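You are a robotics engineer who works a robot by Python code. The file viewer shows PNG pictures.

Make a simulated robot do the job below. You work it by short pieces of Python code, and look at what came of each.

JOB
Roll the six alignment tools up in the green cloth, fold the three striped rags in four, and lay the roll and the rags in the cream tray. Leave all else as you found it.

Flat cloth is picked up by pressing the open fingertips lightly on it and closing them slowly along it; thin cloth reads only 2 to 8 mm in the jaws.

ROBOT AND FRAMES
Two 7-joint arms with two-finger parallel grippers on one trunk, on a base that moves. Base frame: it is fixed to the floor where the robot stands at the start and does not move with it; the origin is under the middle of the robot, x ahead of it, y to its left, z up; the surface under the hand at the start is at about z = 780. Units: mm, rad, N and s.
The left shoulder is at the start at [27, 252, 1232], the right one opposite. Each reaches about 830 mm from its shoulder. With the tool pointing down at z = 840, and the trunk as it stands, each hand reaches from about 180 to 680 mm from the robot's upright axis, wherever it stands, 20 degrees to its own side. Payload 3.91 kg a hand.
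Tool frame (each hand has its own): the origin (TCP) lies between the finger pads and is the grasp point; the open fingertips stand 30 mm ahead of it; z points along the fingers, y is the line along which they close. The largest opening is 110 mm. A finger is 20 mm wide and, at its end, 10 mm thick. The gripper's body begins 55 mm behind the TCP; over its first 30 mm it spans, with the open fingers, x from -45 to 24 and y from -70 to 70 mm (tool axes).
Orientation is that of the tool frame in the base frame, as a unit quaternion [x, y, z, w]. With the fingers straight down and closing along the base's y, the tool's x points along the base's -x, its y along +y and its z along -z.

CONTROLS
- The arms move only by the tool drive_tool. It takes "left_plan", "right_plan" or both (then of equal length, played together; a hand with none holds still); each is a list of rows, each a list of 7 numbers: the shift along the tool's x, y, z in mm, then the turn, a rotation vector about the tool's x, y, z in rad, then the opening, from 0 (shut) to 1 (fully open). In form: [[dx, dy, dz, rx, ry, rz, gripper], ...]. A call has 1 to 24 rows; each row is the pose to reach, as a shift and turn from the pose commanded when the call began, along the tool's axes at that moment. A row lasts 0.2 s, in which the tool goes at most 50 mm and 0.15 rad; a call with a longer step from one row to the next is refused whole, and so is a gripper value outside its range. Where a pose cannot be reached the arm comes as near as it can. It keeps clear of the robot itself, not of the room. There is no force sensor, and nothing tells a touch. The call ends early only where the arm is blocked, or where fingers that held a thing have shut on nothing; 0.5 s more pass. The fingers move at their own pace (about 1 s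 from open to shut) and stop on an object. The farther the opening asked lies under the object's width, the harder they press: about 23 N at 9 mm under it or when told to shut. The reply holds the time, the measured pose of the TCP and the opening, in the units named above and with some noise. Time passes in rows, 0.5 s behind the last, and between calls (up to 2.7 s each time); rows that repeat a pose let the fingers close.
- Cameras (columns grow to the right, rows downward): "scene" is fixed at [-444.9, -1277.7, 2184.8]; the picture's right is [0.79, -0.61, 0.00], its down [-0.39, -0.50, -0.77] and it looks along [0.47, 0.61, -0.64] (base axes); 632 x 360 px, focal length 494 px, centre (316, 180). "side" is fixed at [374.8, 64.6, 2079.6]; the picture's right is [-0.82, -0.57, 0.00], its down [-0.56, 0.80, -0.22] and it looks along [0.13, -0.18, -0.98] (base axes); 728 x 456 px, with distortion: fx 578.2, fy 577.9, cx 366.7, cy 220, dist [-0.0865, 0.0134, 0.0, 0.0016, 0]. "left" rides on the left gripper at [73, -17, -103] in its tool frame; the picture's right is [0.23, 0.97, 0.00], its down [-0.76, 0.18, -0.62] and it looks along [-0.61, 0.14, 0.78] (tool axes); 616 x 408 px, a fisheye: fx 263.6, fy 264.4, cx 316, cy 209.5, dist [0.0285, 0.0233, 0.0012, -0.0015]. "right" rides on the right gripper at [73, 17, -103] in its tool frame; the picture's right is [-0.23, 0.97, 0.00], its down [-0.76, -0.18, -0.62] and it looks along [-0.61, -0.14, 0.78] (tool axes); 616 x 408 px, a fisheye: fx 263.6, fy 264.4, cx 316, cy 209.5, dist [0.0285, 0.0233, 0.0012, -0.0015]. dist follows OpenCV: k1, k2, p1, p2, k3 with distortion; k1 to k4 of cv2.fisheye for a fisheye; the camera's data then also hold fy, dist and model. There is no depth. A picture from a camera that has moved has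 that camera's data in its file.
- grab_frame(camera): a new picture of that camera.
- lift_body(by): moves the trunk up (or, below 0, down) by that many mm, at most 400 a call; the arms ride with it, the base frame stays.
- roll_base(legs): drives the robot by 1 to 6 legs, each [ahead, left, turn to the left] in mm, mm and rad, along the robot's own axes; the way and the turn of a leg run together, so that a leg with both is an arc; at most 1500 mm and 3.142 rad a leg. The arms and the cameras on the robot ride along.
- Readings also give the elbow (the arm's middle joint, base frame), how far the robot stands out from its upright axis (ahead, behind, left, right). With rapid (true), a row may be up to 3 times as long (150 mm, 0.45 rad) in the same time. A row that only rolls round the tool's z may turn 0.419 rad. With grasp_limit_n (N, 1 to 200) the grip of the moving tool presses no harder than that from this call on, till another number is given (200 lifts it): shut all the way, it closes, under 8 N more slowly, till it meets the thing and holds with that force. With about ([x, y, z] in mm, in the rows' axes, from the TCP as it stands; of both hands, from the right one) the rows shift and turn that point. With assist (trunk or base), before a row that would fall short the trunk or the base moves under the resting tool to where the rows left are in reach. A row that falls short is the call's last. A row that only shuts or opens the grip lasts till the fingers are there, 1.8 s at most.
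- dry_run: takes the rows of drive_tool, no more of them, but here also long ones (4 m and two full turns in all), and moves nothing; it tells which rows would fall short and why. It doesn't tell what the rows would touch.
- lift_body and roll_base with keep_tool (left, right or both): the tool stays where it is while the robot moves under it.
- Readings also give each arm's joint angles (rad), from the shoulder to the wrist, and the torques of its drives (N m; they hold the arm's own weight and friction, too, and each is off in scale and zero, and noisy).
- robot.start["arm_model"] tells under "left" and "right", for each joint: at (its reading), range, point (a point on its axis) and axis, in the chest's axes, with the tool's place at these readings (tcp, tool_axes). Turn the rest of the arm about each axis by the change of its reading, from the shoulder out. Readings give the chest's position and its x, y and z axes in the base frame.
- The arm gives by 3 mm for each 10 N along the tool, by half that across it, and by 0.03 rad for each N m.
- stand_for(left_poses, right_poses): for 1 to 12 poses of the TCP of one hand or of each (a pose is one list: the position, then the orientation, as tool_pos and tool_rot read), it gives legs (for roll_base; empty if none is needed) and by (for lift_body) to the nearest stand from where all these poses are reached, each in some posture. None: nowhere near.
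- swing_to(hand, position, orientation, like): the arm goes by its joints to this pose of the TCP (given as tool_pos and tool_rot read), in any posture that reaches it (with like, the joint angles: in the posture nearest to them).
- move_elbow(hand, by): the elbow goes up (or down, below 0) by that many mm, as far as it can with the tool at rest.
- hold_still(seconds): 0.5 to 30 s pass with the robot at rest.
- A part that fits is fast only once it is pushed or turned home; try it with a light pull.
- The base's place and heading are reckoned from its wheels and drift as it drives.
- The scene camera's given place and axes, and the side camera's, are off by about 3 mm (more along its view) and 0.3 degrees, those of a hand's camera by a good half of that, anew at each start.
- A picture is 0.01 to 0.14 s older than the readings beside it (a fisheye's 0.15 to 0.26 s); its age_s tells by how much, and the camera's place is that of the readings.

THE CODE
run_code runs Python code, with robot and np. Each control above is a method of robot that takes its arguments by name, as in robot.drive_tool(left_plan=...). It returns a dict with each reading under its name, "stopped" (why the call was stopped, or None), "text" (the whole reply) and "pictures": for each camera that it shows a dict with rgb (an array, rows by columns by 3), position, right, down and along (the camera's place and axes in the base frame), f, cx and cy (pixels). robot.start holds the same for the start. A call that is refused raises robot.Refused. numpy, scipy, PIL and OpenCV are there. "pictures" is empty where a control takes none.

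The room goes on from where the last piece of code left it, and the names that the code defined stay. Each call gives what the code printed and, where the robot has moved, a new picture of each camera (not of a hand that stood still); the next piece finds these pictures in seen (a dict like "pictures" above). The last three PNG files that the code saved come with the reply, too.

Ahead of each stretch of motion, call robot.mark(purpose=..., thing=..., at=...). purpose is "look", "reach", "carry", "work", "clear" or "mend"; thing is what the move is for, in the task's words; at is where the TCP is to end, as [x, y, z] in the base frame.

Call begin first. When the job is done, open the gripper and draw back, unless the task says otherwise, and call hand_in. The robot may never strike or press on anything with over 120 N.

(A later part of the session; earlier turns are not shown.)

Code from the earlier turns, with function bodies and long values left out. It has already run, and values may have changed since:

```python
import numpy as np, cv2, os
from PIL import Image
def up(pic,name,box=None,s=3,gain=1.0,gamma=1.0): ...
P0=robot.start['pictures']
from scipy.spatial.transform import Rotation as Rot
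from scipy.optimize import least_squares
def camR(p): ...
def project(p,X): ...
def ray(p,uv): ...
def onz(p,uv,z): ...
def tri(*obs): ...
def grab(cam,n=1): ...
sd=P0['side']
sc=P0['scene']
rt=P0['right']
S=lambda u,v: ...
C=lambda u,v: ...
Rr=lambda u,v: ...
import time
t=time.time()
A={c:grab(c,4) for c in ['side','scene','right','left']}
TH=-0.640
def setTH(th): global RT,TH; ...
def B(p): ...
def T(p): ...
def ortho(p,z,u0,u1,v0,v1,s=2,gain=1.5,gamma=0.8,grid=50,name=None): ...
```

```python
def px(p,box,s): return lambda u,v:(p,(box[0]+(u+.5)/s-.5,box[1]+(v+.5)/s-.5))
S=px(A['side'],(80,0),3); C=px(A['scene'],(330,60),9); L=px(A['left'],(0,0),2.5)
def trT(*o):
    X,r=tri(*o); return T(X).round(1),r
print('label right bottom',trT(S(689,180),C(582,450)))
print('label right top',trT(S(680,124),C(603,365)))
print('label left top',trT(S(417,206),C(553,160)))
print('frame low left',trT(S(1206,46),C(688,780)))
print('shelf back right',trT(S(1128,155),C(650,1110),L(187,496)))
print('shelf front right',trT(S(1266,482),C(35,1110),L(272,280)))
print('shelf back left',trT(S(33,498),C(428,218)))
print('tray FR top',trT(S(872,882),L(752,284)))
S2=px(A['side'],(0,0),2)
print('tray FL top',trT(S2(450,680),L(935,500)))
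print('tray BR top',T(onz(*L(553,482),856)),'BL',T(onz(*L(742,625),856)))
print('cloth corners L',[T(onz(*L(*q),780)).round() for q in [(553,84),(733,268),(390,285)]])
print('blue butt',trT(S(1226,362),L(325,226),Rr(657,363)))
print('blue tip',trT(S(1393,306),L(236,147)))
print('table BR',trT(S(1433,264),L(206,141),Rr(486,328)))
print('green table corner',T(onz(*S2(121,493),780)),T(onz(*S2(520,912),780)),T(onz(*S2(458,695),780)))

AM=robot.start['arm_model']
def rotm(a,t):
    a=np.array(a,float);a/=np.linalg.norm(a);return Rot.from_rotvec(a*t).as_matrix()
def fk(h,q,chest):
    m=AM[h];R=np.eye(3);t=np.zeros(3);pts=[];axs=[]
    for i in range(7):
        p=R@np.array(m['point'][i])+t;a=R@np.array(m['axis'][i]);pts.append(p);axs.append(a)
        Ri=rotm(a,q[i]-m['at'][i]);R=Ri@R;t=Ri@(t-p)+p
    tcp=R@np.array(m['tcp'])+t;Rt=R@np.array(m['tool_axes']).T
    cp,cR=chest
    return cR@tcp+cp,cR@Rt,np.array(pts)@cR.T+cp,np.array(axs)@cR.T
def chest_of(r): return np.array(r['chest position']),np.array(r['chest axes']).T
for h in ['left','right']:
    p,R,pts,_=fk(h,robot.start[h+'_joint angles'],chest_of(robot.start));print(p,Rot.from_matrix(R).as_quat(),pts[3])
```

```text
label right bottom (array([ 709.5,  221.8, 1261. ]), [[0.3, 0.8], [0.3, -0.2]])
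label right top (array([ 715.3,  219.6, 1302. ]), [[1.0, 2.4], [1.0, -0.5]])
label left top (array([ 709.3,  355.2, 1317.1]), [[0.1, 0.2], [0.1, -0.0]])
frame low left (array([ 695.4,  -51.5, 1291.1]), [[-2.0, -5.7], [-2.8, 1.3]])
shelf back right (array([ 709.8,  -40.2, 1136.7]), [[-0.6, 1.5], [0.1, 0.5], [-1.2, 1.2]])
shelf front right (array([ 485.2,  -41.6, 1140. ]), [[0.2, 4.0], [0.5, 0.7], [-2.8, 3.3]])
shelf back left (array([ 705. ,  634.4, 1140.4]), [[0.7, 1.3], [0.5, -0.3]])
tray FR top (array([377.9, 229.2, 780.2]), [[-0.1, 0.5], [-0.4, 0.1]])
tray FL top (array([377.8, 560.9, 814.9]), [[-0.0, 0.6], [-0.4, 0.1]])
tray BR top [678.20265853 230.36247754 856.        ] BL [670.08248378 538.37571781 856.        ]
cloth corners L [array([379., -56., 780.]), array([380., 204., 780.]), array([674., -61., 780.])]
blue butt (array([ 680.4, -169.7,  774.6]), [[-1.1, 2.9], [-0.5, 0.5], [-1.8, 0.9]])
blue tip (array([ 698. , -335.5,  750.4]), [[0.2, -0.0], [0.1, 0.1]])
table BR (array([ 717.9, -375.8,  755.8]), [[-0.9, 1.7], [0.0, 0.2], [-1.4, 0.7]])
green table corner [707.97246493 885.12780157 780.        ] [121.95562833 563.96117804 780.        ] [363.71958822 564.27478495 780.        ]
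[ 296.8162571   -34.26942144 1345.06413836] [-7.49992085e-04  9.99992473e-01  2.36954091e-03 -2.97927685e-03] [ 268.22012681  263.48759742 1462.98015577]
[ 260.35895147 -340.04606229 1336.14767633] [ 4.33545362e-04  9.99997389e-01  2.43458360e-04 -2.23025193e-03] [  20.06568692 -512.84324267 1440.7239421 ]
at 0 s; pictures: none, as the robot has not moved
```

```python
from scipy.spatial.transform import Slerp
from scipy.interpolate import PchipInterpolator
ST={'r':robot.start}
CMD={}; GR={'left':1.0,'right':1.0}
def meas(h,r=None):
    r=r or ST['r']; return T(r[h+'_tool_pos']), RT.T@Rot.from_quat(r[h+'_tool_rot']).as_matrix()
def sync(*hs):
    for h in hs or ('left','right'): CMD[h]=meas(h)
sync()
def ori(yaw=0,lean=0,roll=0):
    # fingers down, camera side toward the wall; lean>0: fingers point toward the camera side; roll about the tool x
    R0=np.array([[1,0,0],[0,-1,0],[0,0,-1.]]).T
    return rotm([0,0,1],np.radians(yaw))@R0@rotm([0,1,0],np.radians(lean))@rotm([1,0,0],np.radians(roll))
def tip(p,R,d=30): return np.array(p,float)-d*R[:,2]     # TCP for a fingertip place
def show(r=None):
    r=r or ST['r']
    for h in ('left','right'):
        p,R=meas(h,r); print(h,'tcp',p.round(1),'z',R[:,2].round(2),'x',R[:,0].round(2),'open',r[h+'_opening'],'elbow',T(r[h+'_elbow']).round(),'q',np.round(r[h+'_joint angles'],2))
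    print('t',r['time_s'],'stopped',r['stopped'],'chest',T(r['chest position']).round())
def upd(r):
    ST['r']=r
    if r['stopped']: print('STOPPED:',r['stopped'])
    return r
def mark(purpose,thing,at): robot.mark(purpose=purpose,thing=thing,at=[float(x) for x in B(at)])
def chestT(r=None):
    cp,cR=chest_of(r or ST['r']); return T(cp),RT.T@cR
def ik(h,p,R,q0,chest=None,elbow=None,w=0.002):
    chest=chest or chestT(); rg=np.array(AM[h]['range']); q0=np.clip(np.array(q0,float),rg[:,0]+.03,rg[:,1]-.03)
    def f(q):
        a,Ra,pts,_=fk(h,q,chest)
        e=[a-p,300*Rot.from_matrix(Ra@R.T).as_rotvec(),0.3*(q-q0)]
        if elbow is not None: e.append(w*10*(pts[3]-elbow))
        return np.concatenate(e)
    s=least_squares(f,q0,bounds=(rg[:,0]+.02,rg[:,1]-.02),max_nfev=60)
    return s.x,np.linalg.norm(s.fun[:6])
BOX={'shelf':([484,-42,1112],[720,637,1146]),'wall':([713,-2000,0],[900,2000,3000]),'table':([363,-368,740],[713,564,780]),
     'trayR':([372,224,780],[690,234,857]),'trayL':([372,548,780],[690,560,857]),'trayF':([372,224,780],[382,560,857]),'trayB':([676,224,780],[690,560,857]),
     'brk':([690,-30,1000],[713,0,1112])}
def bdist(P,b):
    lo,hi=map(np.array,b); d=np.maximum(lo-P,P-hi); return np.where((d>0).any(1),np.linalg.norm(np.maximum(d,0),axis=1),d.max(1))
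def handpts(h,p,R,g=1.0):
    P=[];r=[]
    for x in (-45,-10,24):
        for y in (-70,-35,0,35,70):
            for z in (-55,-85): P.append([x,y,z]);r.append(0)
    for z in (-110,-140,-165): P.append([0,0,z]);r.append(42)
    P.append([0,0,-190]);r.append(52)
    P.append([76,-17 if h=='left' else 17,-108]);r.append(24)
    n=len(P)
    for s in (-1,1):
        for x in (-10,10):
            P+= [[x,s*(55*g+10),30],[x,s*55*g,30],[x,s*(55*g+16),-10],[x,s*(55*g+16),-50]]; r+=[0]*4
    return np.array(P)@R.T+p,np.array(r,float),n
def clear(h,p,R,g=1.0,el=None):
    P,r,n=handpts(h,p,R,g); out={}
    if el is not None:
        w=p-190*R[:,2]; F=np.array([w+(el-w)*t for t in np.linspace(0.1,1,10)]); P=np.r_[F,P]; r=np.r_[np.linspace(42,62,10),r]; n+=10
    for k,b in BOX.items():
        d=bdist(P,b)-r
        out[k]=d[:n].min() if k=='table' else d.min()
    out['tips']=(bdist(P[n:],BOX['table'])).min()
    return out
def interp(ways,vmax=45,wmax=0.135,ease=True,n=None):
    # ways: {hand:[(p,R,g,[speed mm/row]),...]} after the present pose; gives rows of absolute poses
    hs=list(ways); K=len(ways[hs[0]]); W={h:[(CMD[h][0],CMD[h][1],GR[h])]+[(np.array(w[0],float),)+tuple(w[1:]) for w in ways[h]] for h in hs}
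    dur=[]
    for k in range(K):
        d=0.3
        for h in hs:
            a,b=W[h][k],W[h][k+1]; v=b[3] if len(b)>3 else vmax
            d=max(d,np.linalg.norm(b[0]-a[0])/v,Rot.from_matrix(a[1].T@b[1]).magnitude()/wmax,abs(b[2]-a[2])*4)
        dur.append(d)
    tk=np.r_[0,np.cumsum(dur)]
    fs={}
    for h in hs:
        Q=[Rot.from_matrix(w[1]).as_quat() for w in W[h]]
        for i in range(1,len(Q)):
            if Q[i]@Q[i-1]<0: Q[i]=-Q[i]
        fs[h]=PchipInterpolator(tk,np.c_[np.array([w[0] for w in W[h]]),np.array(Q),[w[2] for w in W[h]]])
    tt=np.linspace(0,tk[-1],400); s=np.zeros(399)
    for h in hs:
        Y=fs[h](tt); r=Rot.from_quat(Y[:,3:7])
        s=np.maximum(s,np.maximum(np.linalg.norm(np.diff(Y[:,:3],axis=0),axis=1)/48,(r[:-1].inv()*r[1:]).magnitude()/0.145))
    s=np.maximum(s,np.diff(tt)); cs=np.r_[0,np.cumsum(s)]
    N=max(n or 1,int(np.ceil(cs[-1]+(1 if ease and cs[-1]>2 else 0))))
    wts=np.ones(N)
    if ease and N>3: wts[0]=wts[-1]=0.5
    ts=np.interp(np.cumsum(wts)/wts.sum()*cs[-1],cs,tt)
    out={}
    for h in hs:
        Y=fs[h](ts); out[h]=[(y[:3],Rot.from_quat(y[3:7]).as_matrix(),float(np.clip(y[7],0,1))) for y in Y]
    return out
def rel(h,rows):
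    p0,R0=CMD[h]
    return [[float(x) for x in np.r_[R0.T@(p-p0),Rot.from_matrix(R0.T@R).as_rotvec(),g]] for p,R,g in rows]
def check(rows,verbose=True):
    res={}
    for h,rs in rows.items():
        q=np.array(ST['r'][h+'_joint angles']); m={}; emax=0; ch=chestT()
        for p,R,g in rs:
            q,e=ik(h,p,R,q); emax=max(emax,e); el=fk(h,q,ch)[2][3]
            for k,v in clear(h,p,R,g,el).items(): m[k]=min(m.get(k,1e9),v)
        res[h]=m
        if verbose: print(h,len(rs),'rows ikerr %.1f'%emax,{k:round(v) for k,v in m.items() if v<60},'q',q.round(2),'el',el.round())
    return res
def dry(rows):
    r=robot.dry_run(**{h+'_plan':rel(h,rs[:24]) for h,rs in rows.items()}); print(r['text'][:700]); return r
def play(rows,resync=True,**kw):
    N=len(next(iter(rows.values()))); nc=int(np.ceil(N/24)); cuts=np.linspace(0,N,nc+1).round().astype(int)
    for a,b in zip(cuts[:-1],cuts[1:]):
        r=upd(robot.drive_tool(**{h+'_plan':rel(h,rs[a:b]) for h,rs in rows.items()},**kw))
        for h,rs in rows.items(): CMD[h]=(rs[b-1][0],rs[b-1][1]); GR[h]=rs[b-1][2]
        if r['stopped']:
            sync(*rows); raise RuntimeError('stopped: '+r['text'][:600])
    for h in rows:
        p,R=meas(h); e=p-CMD[h][0]
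        print(h,'at',p.round(1),'err',e.round(1),'ang %.3f'%Rot.from_matrix(R.T@CMD[h][1]).magnitude(),'open',r[h+'_opening'],'el',T(r[h+'_elbow']).round())
    if resync: sync(*rows)
    return r
mark('reach','alignment tools',[297,-34,1190])
upd(robot.roll_base(legs=[[0,0,TH]]))
upd(robot.lift_body(by=-150)); sync(); show(); print(ST['r']['text'])
```

```text
left tcp [ 325.9  -35.8 1252.9] z [-0.11  0.   -0.99] x [-0.99  0.    0.11] open 110.0 elbow [ 343.  254. 1338.] q [ 2.5   0.1  -1.28  1.58 -0.91  1.86 -1.47]
right tcp [ 258.5 -341.4 1280.2] z [-0.  0. -1.] x [-1.  0.  0.] open 110.0 elbow [  36. -524. 1361.] q [ 0.64  2.14  0.55  2.08 -0.65  1.86 -2.39]
t 4.5 stopped None chest [  37.   -0. 1175.]
time_s: 4.5
left_tool_pos: [240.0, -223.3, 1252.9]
left_tool_rot: [0.315, 0.947, 0.02, -0.054]
left_opening: 110.0
left_joint angles: [2.499, 0.096, -1.283, 1.58, -0.911, 1.857, -1.466]
left_joint torques: [13.4, 3.9, 5.93, -3.08, -0.02, -0.18, 0.03]
left_elbow: [427.1, -1.2, 1337.8]
left hand out of reach, approached as far as the arm can: row 1 (row 1: the arm would meet the robot's body; short by 93.0 mm and 0.0 rad)
right_tool_pos: [3.5, -428.2, 1280.2]
right_tool_rot: [0.317, 0.949, 0.001, -0.002]
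right_opening: 110.0
right_joint angles: [0.637, 2.142, 0.548, 2.079, -0.653, 1.861, -2.388]
right_joint torques: [3.9, 13.62, 4.19, -5.17, -0.19, -0.01, -0.03]
right_elbow: [-284.1, -442.0, 1360.9]
trunk travel left (down, up): [-428.0, 87.0]
robot x, y, heading: [-1.0, 2.4, -0.645]
stands out: [420.0, 280.0, 320.0, 610.0]
chest position: [29.8, -22.5, 1175.0]
chest axes: [[0.732, -0.5498, -0.4024], [0.6005, 0.7996, -0.0001], [0.3218, -0.2416, 0.9155]]
the left hand was carried 29.0 mm aside
at 4 s; pictures: scene, right, left, side
```

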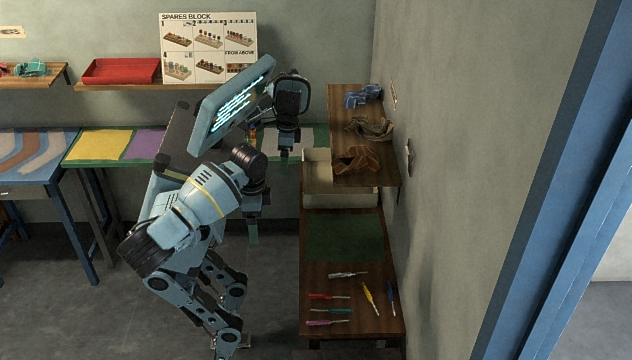

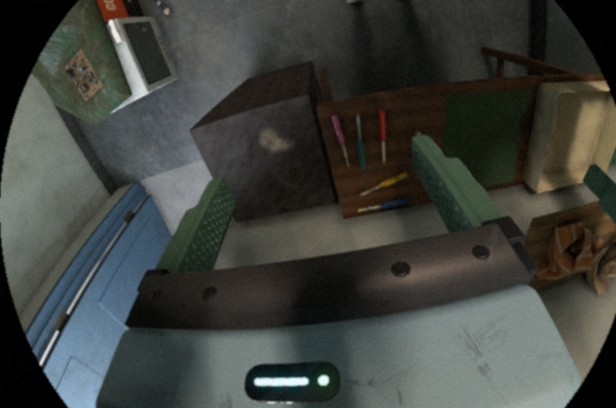

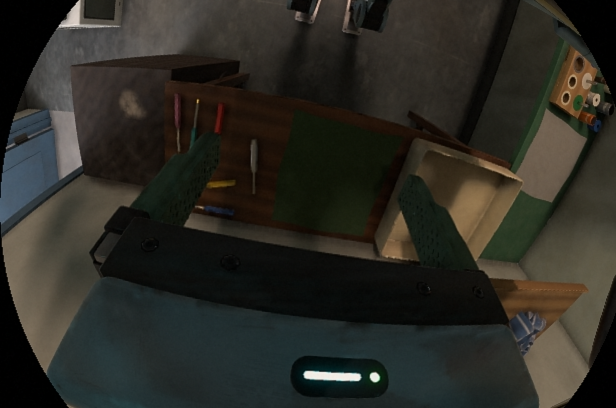

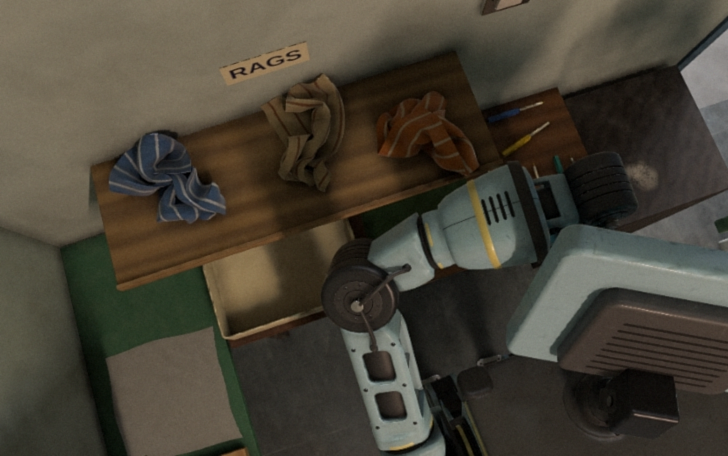

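```python
def family(h,p,R,chest=None,n=40,seed=0):
    rng=np.random.default_rng(seed); rg=np.array(AM[h]['range']); out=[]; ch=chest or chestT()
    for i in range(n):
        q,e=ik(h,p,R,rng.uniform(rg[:,0],rg[:,1]),ch)
        if e>3: continue
        q,e=ik(h,p,R,q,ch)
        if e<1:
            el=fk(h,q,ch)[2][3]; out.append((el[2],el,q,np.minimum(q-rg[:,0],rg[:,1]-q).min()))
    out.sort(key=lambda x:x[0]); return out
def pf(h,p,R,**k):
    last=None
    for z,el,q,m in family(h,p,R,**k):
        c=clear(h,p,R,0.3,el); print(' el',el.round(),'q',q.round(2),'margin %.2f'%m,'shelf %.0f'%c['shelf'])
print('pick white'); pf('right',np.array([510,-133,812.]),ori(0),n=16)
print('place'); pf('right',np.array([494,110,812.]),ori(90),n=16)
print('yellow'); pf('right',np.array([600,-215,812.]),ori(100),n=16)
```

```text
pick white
 el [ 278. -323.  928.] q [ 1.1   0.27 -0.74  1.55 -2.48  1.89  0.75] margin 0.12 shelf 91
 el [ 287. -338.  943.] q [ 1.16  0.32 -0.84  1.55 -2.39  1.84  0.81] margin 0.17 shelf 91
 el [ 306. -363.  977.] q [ 1.29  0.41 -1.06  1.55  0.94 -1.71 -2.22] margin 0.30 shelf 91
 el [ 339. -385. 1052.] q [ 1.6   0.49 -1.51  1.55 -1.91  1.44  1.07] margin 0.57 shelf 91
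 el [ 380. -296. 1230.] q [ 2.25  0.18 -2.54  1.55 -1.14  0.7   1.03] margin 0.02 shelf 91
place
 el [ 297. -126.  975.] q [ 1.25 -0.32 -0.88  0.98 -2.68  1.75 -0.65] margin 0.08 shelf 58
 el [ 333. -153. 1010.] q [ 1.44 -0.22 -1.25  0.98 -2.25  1.6  -0.48] margin 0.18 shelf 58
 el [ 367. -153. 1103.] q [ 1.81 -0.22 -1.9   0.98 -1.55  1.24 -0.35] margin 0.18 shelf 29
 el [ 357. -111. 1169.] q [ 2.06 -0.38 -2.4   0.98  2.21 -0.94  2.68] margin 0.02 shelf 13
yellow
 el [ 304. -280.  946.] q [ 1.17  0.11 -0.32  1.14 -2.84  1.85 -1.5 ] margin 0.02 shelf 153
 el [ 299. -160.  959.] q [ 1.19 -0.32  0.42  1.14  2.62  1.8  -1.97] margin 0.08 shelf 148
 el [ 332. -367. 1021.] q [ 1.46  0.43 -1.11  1.14 -2.09  1.56 -1.14] margin 0.45 shelf 153
 el [ 345. -379. 1061.] q [ 1.62  0.47 -1.44  1.14 -1.85  1.41 -1.08] margin 0.60 shelf 153
 el [ 357. -378. 1099.] q [ 1.78  0.47 -1.74  1.14 -1.63  1.25 -1.05] margin 0.75 shelf 153
 el [ 362. -374. 1119.] q [ 1.86  0.45 -1.9   1.14 -1.51  1.18 -1.05] margin 0.67 shelf 153
 el [ 380. -325. 1188.] q [ 2.12  0.27 -2.51  1.14  2.19 -0.86  1.96] margin 0.06 shelf 153
at 4 s; pictures: none, as the robot has not moved
```

```python
def swingcheck(h,q1):
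    q0=np.array(ST['r'][h+'_joint angles']); ch=chestT(); m={}
    for t in np.linspace(0,1,11):
        p,R,pts,_=fk(h,q0+(q1-q0)*t,ch); c=clear(h,p,R,1,pts[3]); print('  ',p.round(),R[:,2].round(2),pts[3].round(),{k:round(v) for k,v in c.items() if v<80})
pL,RL=np.array([400,320,940.]),ori(-90,55)
pf('left',pL,RL,n=14)
print('flap corner'); pf('left',np.array([395,165,812.]),ori(90,0),n=14)
qR,e=ik('right',np.array([508,-133,890.]),ori(0),[1.6,0.49,-1.51,1.55,-1.91,1.44,1.07]); print(qR,e); swingcheck('right',qR)
```

```text
el [128. 448. 906.] q [ 0.57  0.61  0.27  1.88  1.69 -1.91  2.03] margin 0.10 shelf 53
 el [112. 489. 938.] q [ 0.52  0.78  0.16  1.88 -1.34  1.72 -1.15] margin 0.29 shelf 53
 el [ 116.  576. 1114.] q [ 0.98  1.41 -0.82  1.88 -0.8   1.1  -1.48] margin 0.63 shelf 53
 el [ 116.  576. 1115.] q [ 0.99  1.41 -0.83  1.88 -0.8   1.1  -1.48] margin 0.63 shelf 53
 el [ 130.  578. 1158.] q [ 2.03  1.44 -1.98  1.88 -0.62  1.   -1.62] margin 0.58 shelf 53
 el [ 131.  577. 1162.] q [-1.01  1.71  1.05  1.88 -0.6   0.99 -1.64] margin 0.14 shelf 53
 el [ 386.  212. 1208.] q [ 2.16 -0.19  2.13  1.88 -1.64 -1.98 -0.06] margin 0.02 shelf 39
 el [ 379.  248. 1256.] q [ 2.32 -0.07  2.31  1.88 -1.77 -1.77 -0.03] margin 0.23 shelf 44
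 el [ 222.  510. 1299.] q [-0.34  2.26 -0.09  1.88 -2.84 -0.89  0.73] margin 0.02 shelf 53
flap corner
 el [205. 385. 899.] q [ 0.84  0.47 -0.72  2.04 -2.44  1.99  2.5 ] margin 0.02 shelf 89
 el [207. 388. 902.] q [ 0.85  0.48 -0.73  2.04  0.71 -1.98 -0.63] margin 0.03 shelf 89
 el [ 347.  418. 1173.] q [-1.07  2.54  0.92  2.04  1.34 -1.01 -0.08] margin 0.02 shelf 65
[ 1.70724379  0.52829147 -1.45068611  1.65887023 -1.81096365  1.56959232
  1.11186363] 8.553525628529491e-05
   [ 258. -342. 1280.] [-0.01 -0.   -1.  ] [  36. -524. 1361.] {}
   [ 284. -387. 1253.] [ 0.04  0.14 -0.99] [  34. -553. 1311.] {}
   [ 312. -420. 1212.] [ 0.07  0.25 -0.97] [  44. -574. 1258.] {}
   [ 343. -435. 1162.] [ 0.07  0.34 -0.94] [  65. -584. 1206.] {}
   [ 377. -428. 1107.] [ 0.05  0.41 -0.91] [  96. -584. 1159.] {}
   [ 412. -401. 1053.] [ 0.    0.44 -0.9 ] [ 135. -573. 1120.] {}
   [ 443. -356. 1006.] [-0.05  0.43 -0.9 ] [ 179. -553. 1091.] {}
   [ 468. -300.  966.] [-0.09  0.38 -0.92] [ 226. -523. 1073.] {}
   [ 486. -240.  933.] [-0.11  0.28 -0.95] [ 271. -486. 1067.] {}
   [ 499. -183.  908.] [-0.09  0.15 -0.98] [ 312. -443. 1073.] {}
   [ 508. -133.  890.] [-0. -0. -1.] [ 346. -396. 1088.] {'shelf': 44, 'tips': 80}
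at 4 s; pictures: none, as the robot has not moved
```

```python
def swing(h,p,R,q):
    r=upd(robot.swing_to(hand=h,position=[float(x) for x in B(p)],orientation=[float(x) for x in Rot.from_matrix(RT@R).as_quat()],like=[float(x) for x in q])); sync(h); return r
pL,RL=np.array([410,290,950.]),ori(-75,50)
qL,e=ik('left',pL,RL,[0.75,0.95,-0.3,1.88,-1.2,1.5,-1.1]); print(qL,e); swingcheck('left',qL)
print('left-wall shelf',[T(onz(sc,q,1140)).round() for q in [(72,86),(250,86),(250,68)]])
```

```text
[ 0.44149533  1.04681481  0.00245993  2.08506208 -1.37405321  1.25219796
 -0.86291435] 0.0004992508855552628
   [ 326.  -36. 1253.] [-0.11  0.   -0.99] [ 343.  254. 1339.] {}
   [ 346.  -24. 1237.] [-0.24 -0.19 -0.95] [ 369.  287. 1279.] {}
   [ 369.   -6. 1218.] [-0.33 -0.37 -0.87] [ 380.  320. 1216.] {'shelf': 63}
   [ 394.   18. 1193.] [-0.37 -0.54 -0.75] [ 375.  352. 1153.] {'shelf': 43}
   [ 417.   49. 1162.] [-0.35 -0.68 -0.64] [ 355.  384. 1095.] {'shelf': 27}
   [ 435.   85. 1126.] [-0.29 -0.79 -0.55] [ 321.  415. 1045.] {'shelf': -11}
   [ 446.  126. 1086.] [-0.18 -0.85 -0.49] [ 278.  445. 1008.] {'shelf': -27}
   [ 448.  169. 1045.] [-0.07 -0.87 -0.48] [229. 472. 985.] {'shelf': -28}
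   [ 441.  212. 1007.] [ 0.05 -0.86 -0.51] [179. 498. 977.] {'shelf': 0}
   [428. 254. 975.] [ 0.14 -0.81 -0.57] [132. 520. 983.] {'shelf': 29}
   [410. 290. 950.] [ 0.2  -0.74 -0.64] [  92.  540. 1001.] {'shelf': 51, 'trayR': 72, 'trayF': 67}
left-wall shelf [array([-618.,  634., 1140.]), array([ 151.,  622., 1140.]), array([ 136.,  791., 1140.])]
at 4 s; pictures: none, as the robot has not moved
```

```python
pL,RL=np.array([340,230,950.]),ori(-65,40)
qL,e=ik('left',pL,RL,[0.75,0.95,-0.5,2.1,-1.4,1.5,-0.9]); print(qL,e); swingcheck('left',qL)
```

```text
[ 0.35059917  0.83214434  0.0809881   2.49327    -1.8082411   1.48227687
 -0.34766249] 3.0061392114839514
   [ 326.  -36. 1253.] [-0.11  0.   -0.99] [ 343.  254. 1339.] {}
   [ 339.  -26. 1228.] [-0.2  -0.15 -0.97] [ 371.  280. 1277.] {}
   [ 353.  -12. 1202.] [-0.27 -0.3  -0.92] [ 384.  306. 1211.] {'shelf': 57}
   [ 367.    7. 1175.] [-0.29 -0.45 -0.84] [ 380.  332. 1144.] {'shelf': 41}
   [ 380.   30. 1144.] [-0.28 -0.59 -0.76] [ 361.  358. 1081.] {'shelf': 42}
   [ 391.   58. 1109.] [-0.22 -0.69 -0.69] [ 329.  384. 1026.] {'shelf': 1}
   [ 395.   90. 1073.] [-0.12 -0.75 -0.65] [285. 410. 981.] {'shelf': -1}
   [ 393.  125. 1036.] [-0.01 -0.77 -0.64] [234. 434. 950.] {'shelf': 27}
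   [ 382.  161. 1001.] [ 0.1  -0.75 -0.66] [179. 457. 933.] {'shelf': 52}
   [365. 198. 971.] [ 0.19 -0.68 -0.71] [124. 479. 931.] {}
   [342. 231. 949.] [ 0.27 -0.59 -0.77] [ 73. 499. 943.] {'trayR': 63, 'trayF': 64}
at 4 s; pictures: none, as the robot has not moved
```

```python
rows=interp({'left':[([335,110,1080],ori(-125,15),0.7),([385,260,950],ori(-70,45),0.45)]})
check(rows); dry(rows);
```

```text
left 17 rows ikerr 0.0 {'shelf': 51} q [ 1.91  1.5  -1.79  2.28 -1.29  0.67 -0.69] el [ 111.  581. 1156.]
every row is in reach
at 4 s; pictures: scene, side
```

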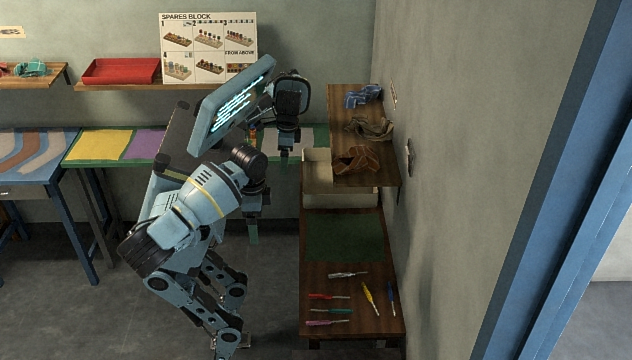

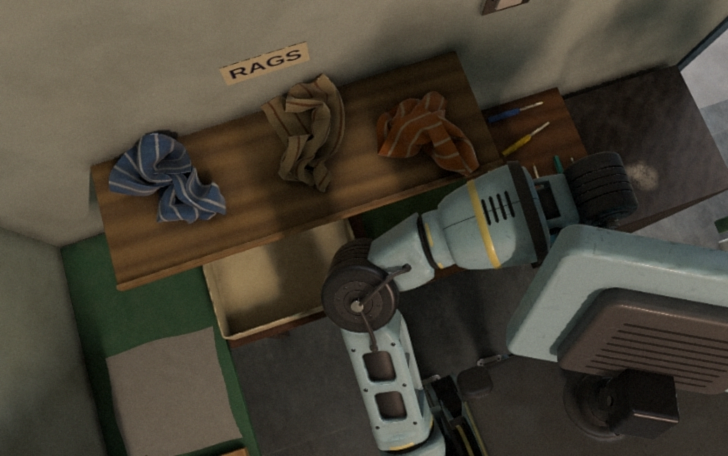

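```python
for z in (1100,1140,1180):
    print(z,[T(onz(*L(*q),z)).round()[:2] for q in [(1200,662),(1500,468)]],[T(onz(sc,q,z)).round()[:2] for q in [(72,86),(250,86)]])
BOX['lshelf']=([-620,620,1110],[200,900,1400]); BOX['green']=([-900,564,700],[713,900,830])
rows=interp({'left':[([335,100,1080],ori(-125,10),0.7),([390,215,950],ori(-70,32),0.45)]})
check(rows);
```

```text
1100 [array([199., 687.]), array([-161.,  685.])] [array([-657.,  707.]), array([141., 695.])]
1140 [array([200., 619.]), array([-118.,  617.])] [array([-618.,  634.]), array([151., 622.])]
1180 [array([202., 551.]), array([-75., 549.])] [array([-579.,  560.]), array([161., 548.])]
left 16 rows ikerr 0.0 {'shelf': 54, 'lshelf': -3} q [ 2.    1.27 -1.8   2.33 -1.6   0.87 -0.2 ] el [ 184.  561. 1163.]
at 4 s; pictures: none, as the robot has not moved
```

```python
def swingmin(h,q1,q0=None,g=1):
    q0=np.array(ST['r'][h+'_joint angles']) if q0 is None else q0; ch=chestT(); m={}
    for t in np.linspace(0,1,21):
        p,R,pts,_=fk(h,q0+(q1-q0)*t,ch)
        for k,v in clear(h,p,R,g,pts[3]).items(): m[k]=min(m.get(k,1e9),v)
    return {k:round(v) for k,v in m.items() if v<80}
for p,R,nm in [([350,200,930],ori(-70,25),'a'),([340,170,900],ori(-70,25),'b'),([340,220,930],ori(-110,25),'c'),([330,260,950],ori(-90,25),'d'),([350,240,940],ori(-130,10),'e'),([320,200,900],ori(-70,30),'f')]:
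    for el in ([150,480,980],[220,520,1080]):
        q,e=ik('left',np.array(p,float),R,[1.0,0.95,-0.8,2.1,-1.6,1.5,-0.9],elbow=np.array(el)); q,e=ik('left',np.array(p,float),R,q)
        print(nm,q.round(2),round(e,1),fk('left',q,chestT())[2][3].round(),swingmin('left',q))
```

```text
a [ 0.75  0.87 -0.41  2.45 -1.93  1.64 -0.16] 0.0 [158. 498. 966.] {'shelf': -7, 'trayR': 42, 'trayF': 47}
a [ 1.28  1.18 -1.06  2.45 -1.83  1.23 -0.03] 0.0 [ 182.  549. 1082.] {'shelf': -17, 'trayR': 42, 'trayF': 47, 'lshelf': 14}
b [ 0.8   0.87 -0.62  2.46 -2.06  1.54 -0.09] 0.0 [165. 495. 965.] {'shelf': -8, 'trayR': 37, 'trayF': 42}
b [ 1.42  1.11 -1.34  2.46 -1.99  1.15  0.11] 0.0 [ 209.  536. 1080.] {'shelf': -13, 'trayR': 37, 'trayF': 42, 'lshelf': 27}
c [ 0.82  0.85 -0.39  2.29 -1.65  1.81 -0.89] 0.0 [173. 494. 968.] {'shelf': -7, 'trayR': 49, 'trayF': 50}
c [ 1.29  1.16 -1.01  2.29 -1.49  1.39 -0.89] 0.0 [ 188.  546. 1079.] {'shelf': -14, 'trayR': 49, 'trayF': 50, 'lshelf': 18}
d [ 0.59  0.86 -0.04  2.39 -1.67  1.84 -0.66] 0.0 [126. 503. 958.] {'shelf': -4, 'trayR': 66, 'trayF': 62, 'green': 80}
d [ 0.8   1.27 -0.44  2.39 -1.53  1.4  -0.64] 0.0 [ 124.  566. 1075.] {'shelf': -8, 'trayR': 66, 'trayF': 62, 'lshelf': 3}
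e [ 1.03  0.86 -0.58  2.3  -1.74  1.98 -1.13] 0.0 [210. 493. 994.] {'shelf': 0, 'trayR': 54, 'trayF': 56}
e [ 1.39  1.06 -1.04  2.3  -1.62  1.68 -1.1 ] 0.0 [ 219.  529. 1077.] {'shelf': -7, 'trayR': 54, 'trayF': 56, 'lshelf': 36}
f [ 0.41  0.65 -0.13  2.49 -2.06  1.72 -0.39] 5.7 [ 85. 450. 899.] {'shelf': 3, 'trayR': 12, 'trayF': 13, 'green': 72}
f [ 0.89  1.22 -0.82  2.49 -1.95  1.11 -0.11] 5.7 [ 137.  557. 1057.] {'shelf': -9, 'trayR': 12, 'trayF': 13, 'lshelf': 21}
at 4 s; pictures: none, as the robot has not moved
```

```python
rows=interp({'left':[([335,60,1110],ori(-140,6),0.7),([375,165,975],ori(-90,18),0.45)]})
check(rows)
mark('reach','green cloth',[375,165,975])
play(rows); show()
```

```text
left 13 rows ikerr 0.0 {'shelf': 47} q [ 2.12  0.98 -1.77  2.29 -1.48  1.16 -0.29] el [ 267.  511. 1190.]
left at [375.4 165.8 974.7] err [ 0.4  0.8 -0.3] ang 0.005 open 51.1 el [ 267.  509. 1206.]
left tcp [375.4 165.8 974.7] z [-0.   -0.31 -0.95] x [ 0.   -0.95  0.31] open 51.1 elbow [ 267.  509. 1206.] q [ 2.22  0.97 -1.87  2.29 -1.45  1.1  -0.3 ]
right tcp [ 259.1 -341.3 1278.9] z [-0.01  0.   -1.  ] x [-1.    0.    0.01] open 110.0 elbow [  37. -523. 1360.] q [ 0.64  2.14  0.55  2.08 -0.65  1.86 -2.39]
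t 7.5 stopped None chest [ 3.800e+01 -1.000e+00  1.174e+03]
at 7 s; pictures: scene, left, side
```

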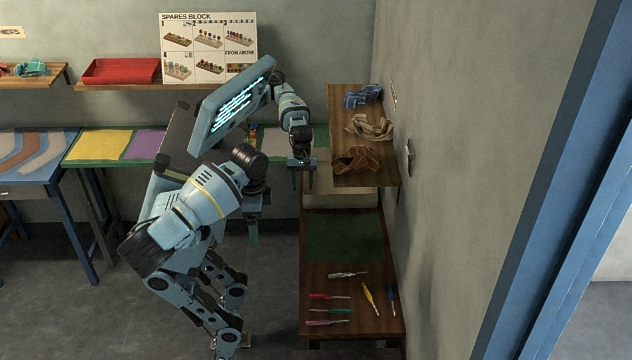

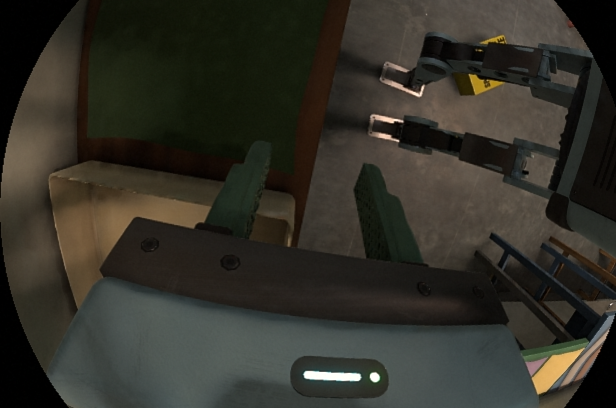

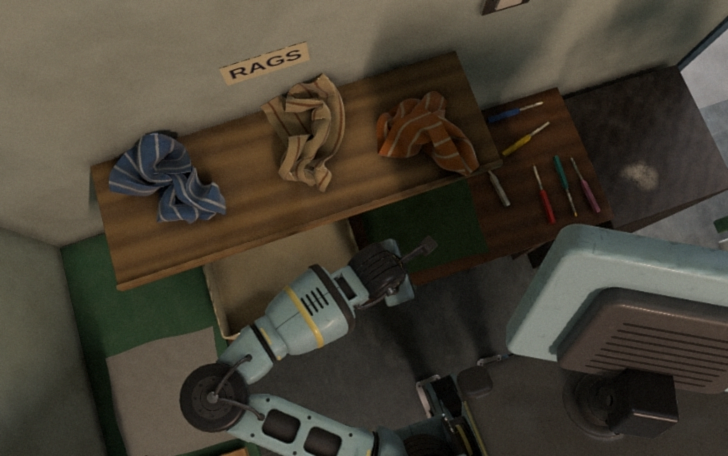

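```python
p=np.array([508,-133,900.]); qR,e=ik('right',p,ori(0),[1.6,0.49,-1.51,1.55,-1.91,1.44,1.07],elbow=np.array([335,-400,1060])); qR,e=ik('right',p,ori(0),qR); print(qR,e,swingmin('right',qR))
mark('reach','white alignment tool',p)
swing('right',p,ori(0),qR); show()
pr=grab('right',3)
up(pr,'a.png',s=2.5,gain=1.5,gamma=0.8)
ortho(pr,788,350,720,-380,0,s=3,name='b.png',gain=1.6);
```

```text
[ 1.60694409  0.50903847 -1.28122642  1.66916457 -1.89160183  1.69483167
  1.08757749] 1.5851466380853575e-08 {'shelf': 42}
Traceback (most recent call last):
  File "code15", line 4, in <module>
    swing('right',p,ori(0),qR); show()
    ~~~~~^^^^^^^^^^^^^^^^^^^^^
  File "code9", line 3, in swing
    r=upd(robot.swing_to(hand=h,position=[float(x) for x in B(p)],orientation=[float(x) for x in Rot.from_matrix(RT@R).as_quat()],like=[float(x) for x in q])); sync(h); return r
          ~~~~~~~~~~~~~~^^^^^^^^^^^^^^^^^^^^^^^^^^^^^^^^^^^^^^^^^^^^^^^^^^^^^^^^^^^^^^^^^^^^^^^^^^^^^^^^^^^^^^^^^^^^^^^^^^^^^^^^^^^^^^^^^^^^^^^^^^^^^^^^^^^^^
Refused: it found no way there; nothing moved
at 7 s; pictures: scene, side
```

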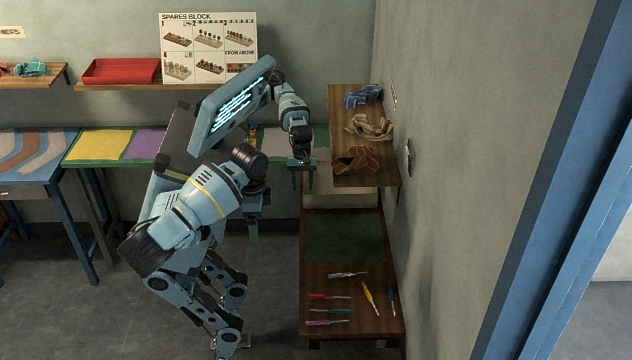

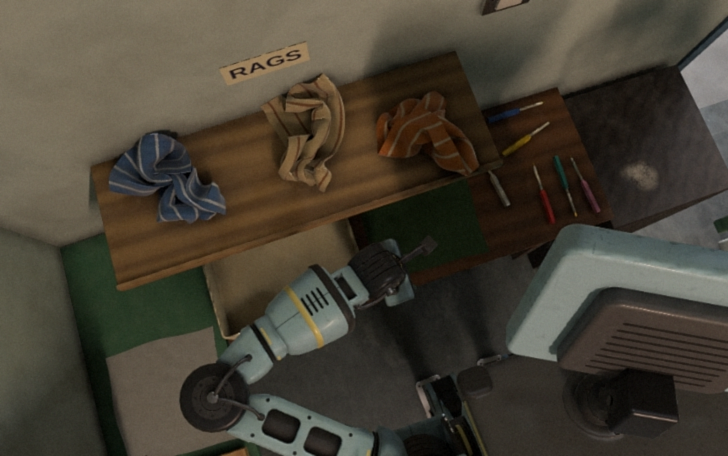

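```python
rows=interp({'right':[([385,-300,1080],ori(90),0.7),([505,-135,900],ori(0),0.36)]},wmax=0.145)
check(rows); r=dry(rows)
```

```text
right 24 rows ikerr 19.7 {'shelf': 44} q [-1.13  2.55  1.32  1.76 -1.6   1.3   1.16] el [ 346. -417. 1166.]
right hand would fall short: row 23, 24 (row 23: joint 1, 2 at its end (1 is at the shoulder); short by 6.0 mm and 0.035 rad; another posture of the arm reaches the last pose; with assist the robot looks for a place from which the rows are in reach)
at 7 s; pictures: scene, side
```

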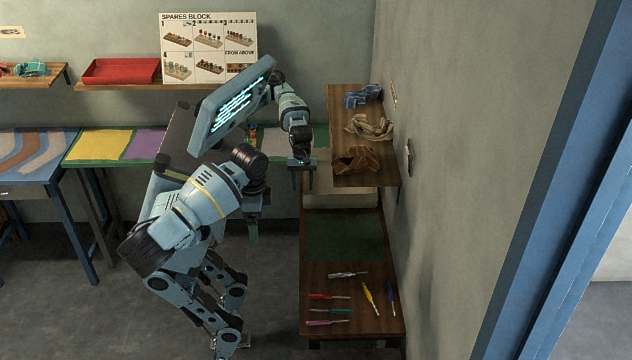

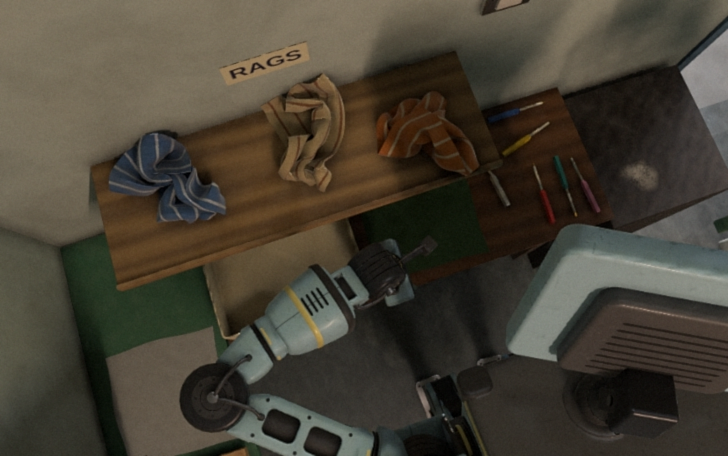

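```python
p=np.array([440,-330,900.]); qR,e=ik('right',p,ori(0),[1.3,0.7,-1.0,1.9,-1.9,1.7,0.7],elbow=np.array([250,-500,1040])); qR,e=ik('right',p,ori(0),qR); print(qR,e); swingcheck('right',qR)
mark('reach','pink alignment tool',p)
swing('right',p,ori(0),qR); show()
pr=grab('right',3)
up(pr,'a.png',s=2.5,gain=1.5,gamma=0.8)
ortho(pr,788,350,720,-380,0,s=3,name='b.png',gain=1.6);
```

```text
[ 1.16527077  1.00016751 -0.77859553  1.9877064  -1.92623399  1.78061039
  0.77537074] 9.978066893123691e-08
   [ 259. -342. 1279.] [-0.01 -0.   -1.  ] [  37. -524. 1360.] {}
   [ 279. -380. 1254.] [ 0.02  0.04 -1.  ] [  38. -546. 1326.] {}
   [ 298. -411. 1221.] [ 0.04  0.08 -1.  ] [  43. -563. 1289.] {}
   [ 317. -434. 1182.] [ 0.04  0.11 -0.99] [  52. -576. 1251.] {}
   [ 336. -448. 1139.] [ 0.03  0.12 -0.99] [  65. -583. 1214.] {}
   [ 354. -452. 1093.] [ 0.02  0.13 -0.99] [  82. -586. 1177.] {}
   [ 373. -445. 1048.] [ 0.    0.13 -0.99] [ 102. -583. 1142.] {}
   [ 392. -428. 1004.] [-0.01  0.11 -0.99] [ 125. -575. 1110.] {}
   [ 409. -402.  964.] [-0.02  0.08 -1.  ] [ 150. -562. 1082.] {}
   [ 426. -369.  929.] [-0.02  0.05 -1.  ] [ 177. -544. 1057.] {}
   [ 440. -330.  900.] [-0. -0. -1.] [ 204. -522. 1036.] {}
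left tcp [375.2 165.7 974.9] z [-0.   -0.31 -0.95] x [ 0.   -0.95  0.31] open 51.1 elbow [ 267.  508. 1210.] q [ 2.23  0.96 -1.89  2.29 -1.45  1.09 -0.3 ]
right tcp [ 439.7 -329.8  899.7] z [ 0.  0. -1.] x [1. 0. 0.] open 110.0 elbow [ 203. -521. 1034.] q [ 1.15  1.   -0.77  1.99 -1.93  1.78  0.77]
t 12.1 stopped None chest [  38.   -0. 1175.]
at 12 s; pictures: scene, right, side, a.png, b.png
```

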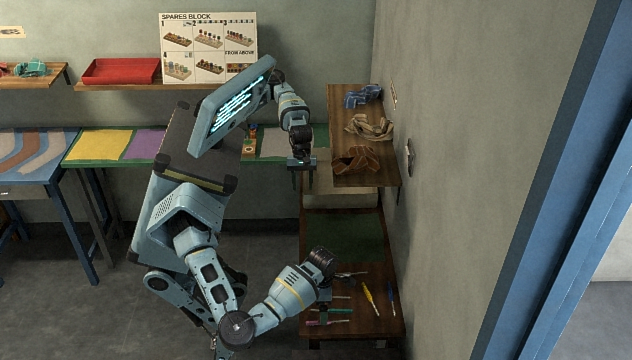

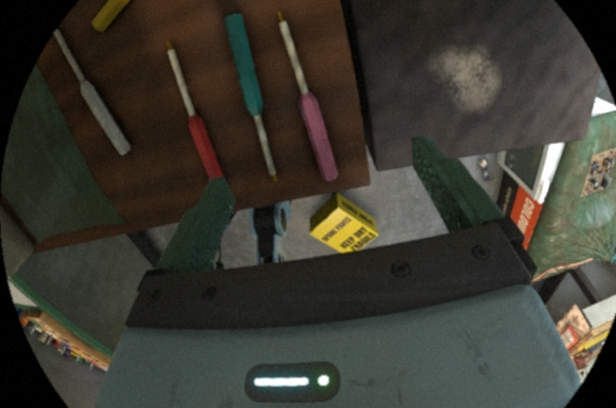

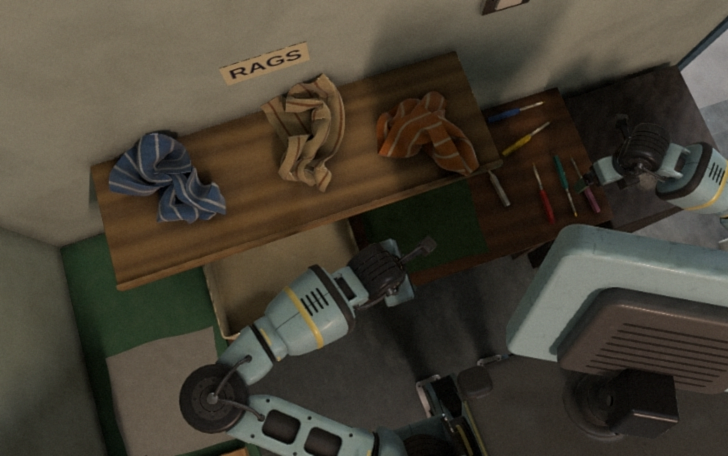

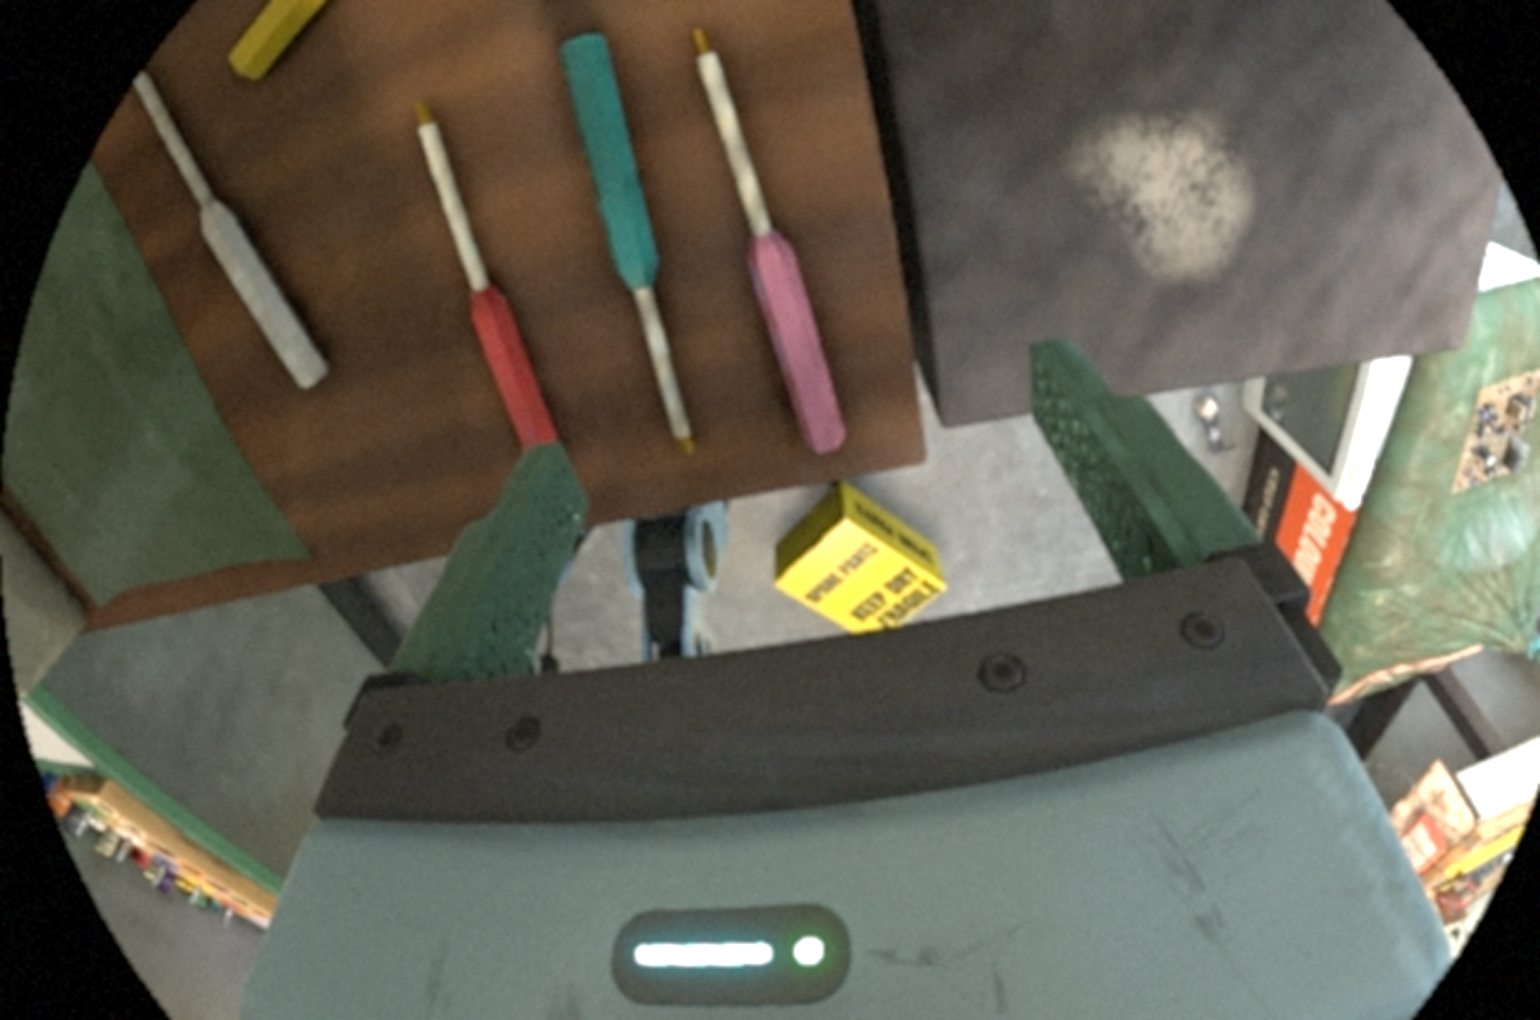

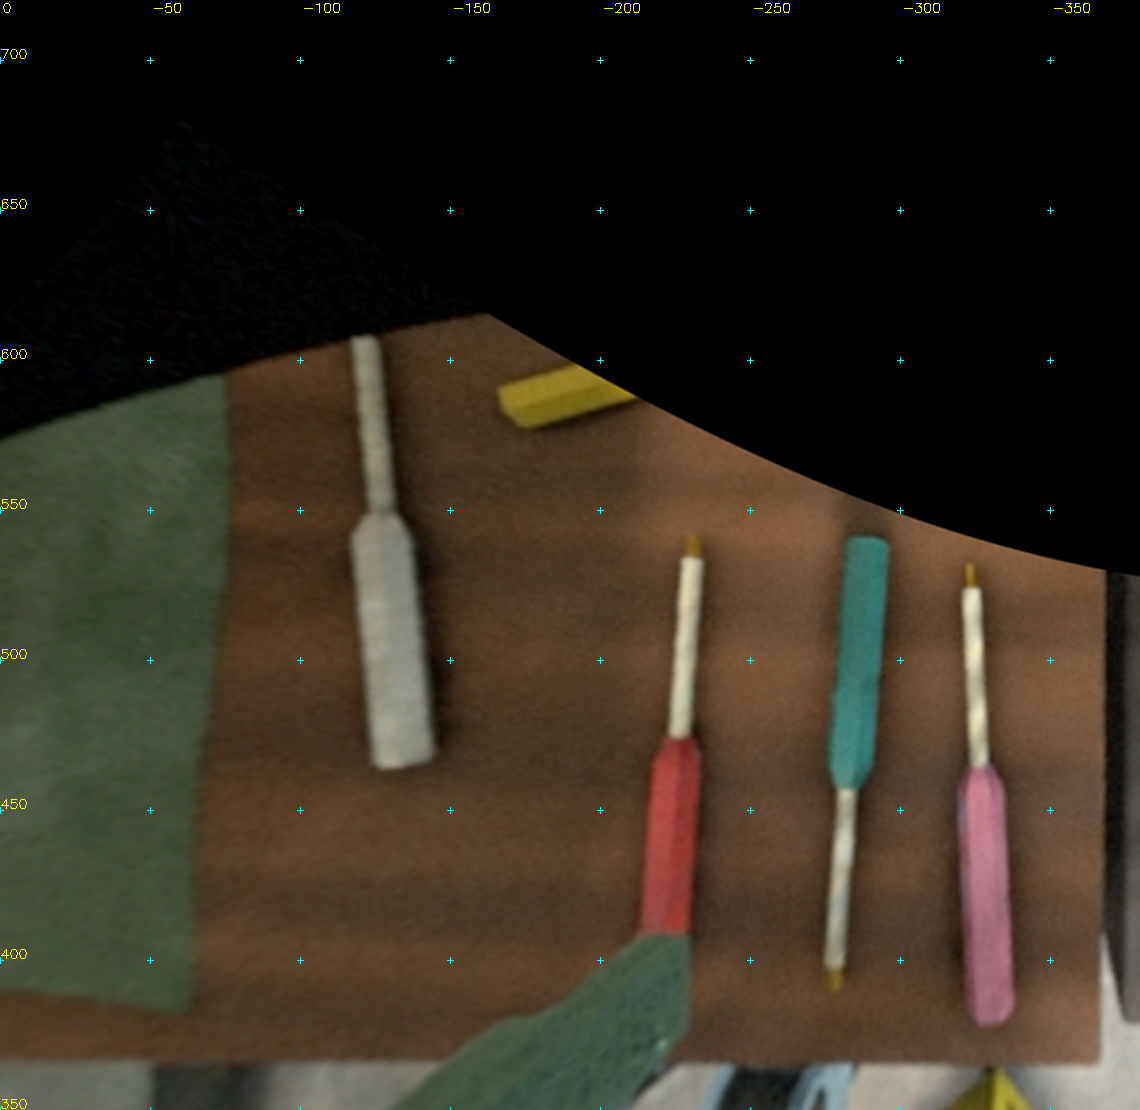

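```python
pr1=pr
mark('reach','pink alignment tool',[428,-328,820])
play(interp({'right':[([428,-328,850],ori(2.6),0.36),([428,-328,820],ori(2.6),0.33,20)]}))
pr2=grab('right',3)
up(pr2,'a.png',s=2.5,gain=1.5,gamma=0.8)
def fingers_px(p,h,op):
    tp,R=meas(h); return [project(p,B(tp+R@np.array([x,s*(op/2+t),30])))[0].round(1).tolist() for s in (-1,1) for x in (10,-10) for t in (0,10)]
print(np.array(fingers_px(pr2,'right',ST['r']['right_opening']))*2.5+0.75)
print(np.array([project(pr1,B(np.array([439.7,-329.8,899.7])+ori(0)@np.array([x,s*(55+t),30])))[0] for s in (-1,1) for x in (10,-10) for t in (0,10)]).round(1)*2.5+.75)
print('carton',T(onz(pr1,(344,224),100)))
```

```text
right at [ 428.5 -328.4  820. ] err [ 0.5 -0.4 -0. ] ang 0.003 open 38.4 el [ 185. -518. 1011.]
[[700.25 399.5 ]
 [659.   409.25]
 [725.   470.75]
 [686.25 479.  ]
 [868.   364.  ]
 [912.75 355.5 ]
 [882.25 440.  ]
 [923.75 432.25]]
[[ 558.25  434.25]
 [ 523.25  443.25]
 [ 590.25  499.75]
 [ 556.5   507.  ]
 [1025.25  336.  ]
 [1067.5   329.25]
 [1028.75  413.75]
 [1068.25  407.  ]]
carton [-295.36603862 -289.96037867  100.        ]
at 14 s; pictures: scene, right, side, a.png
```

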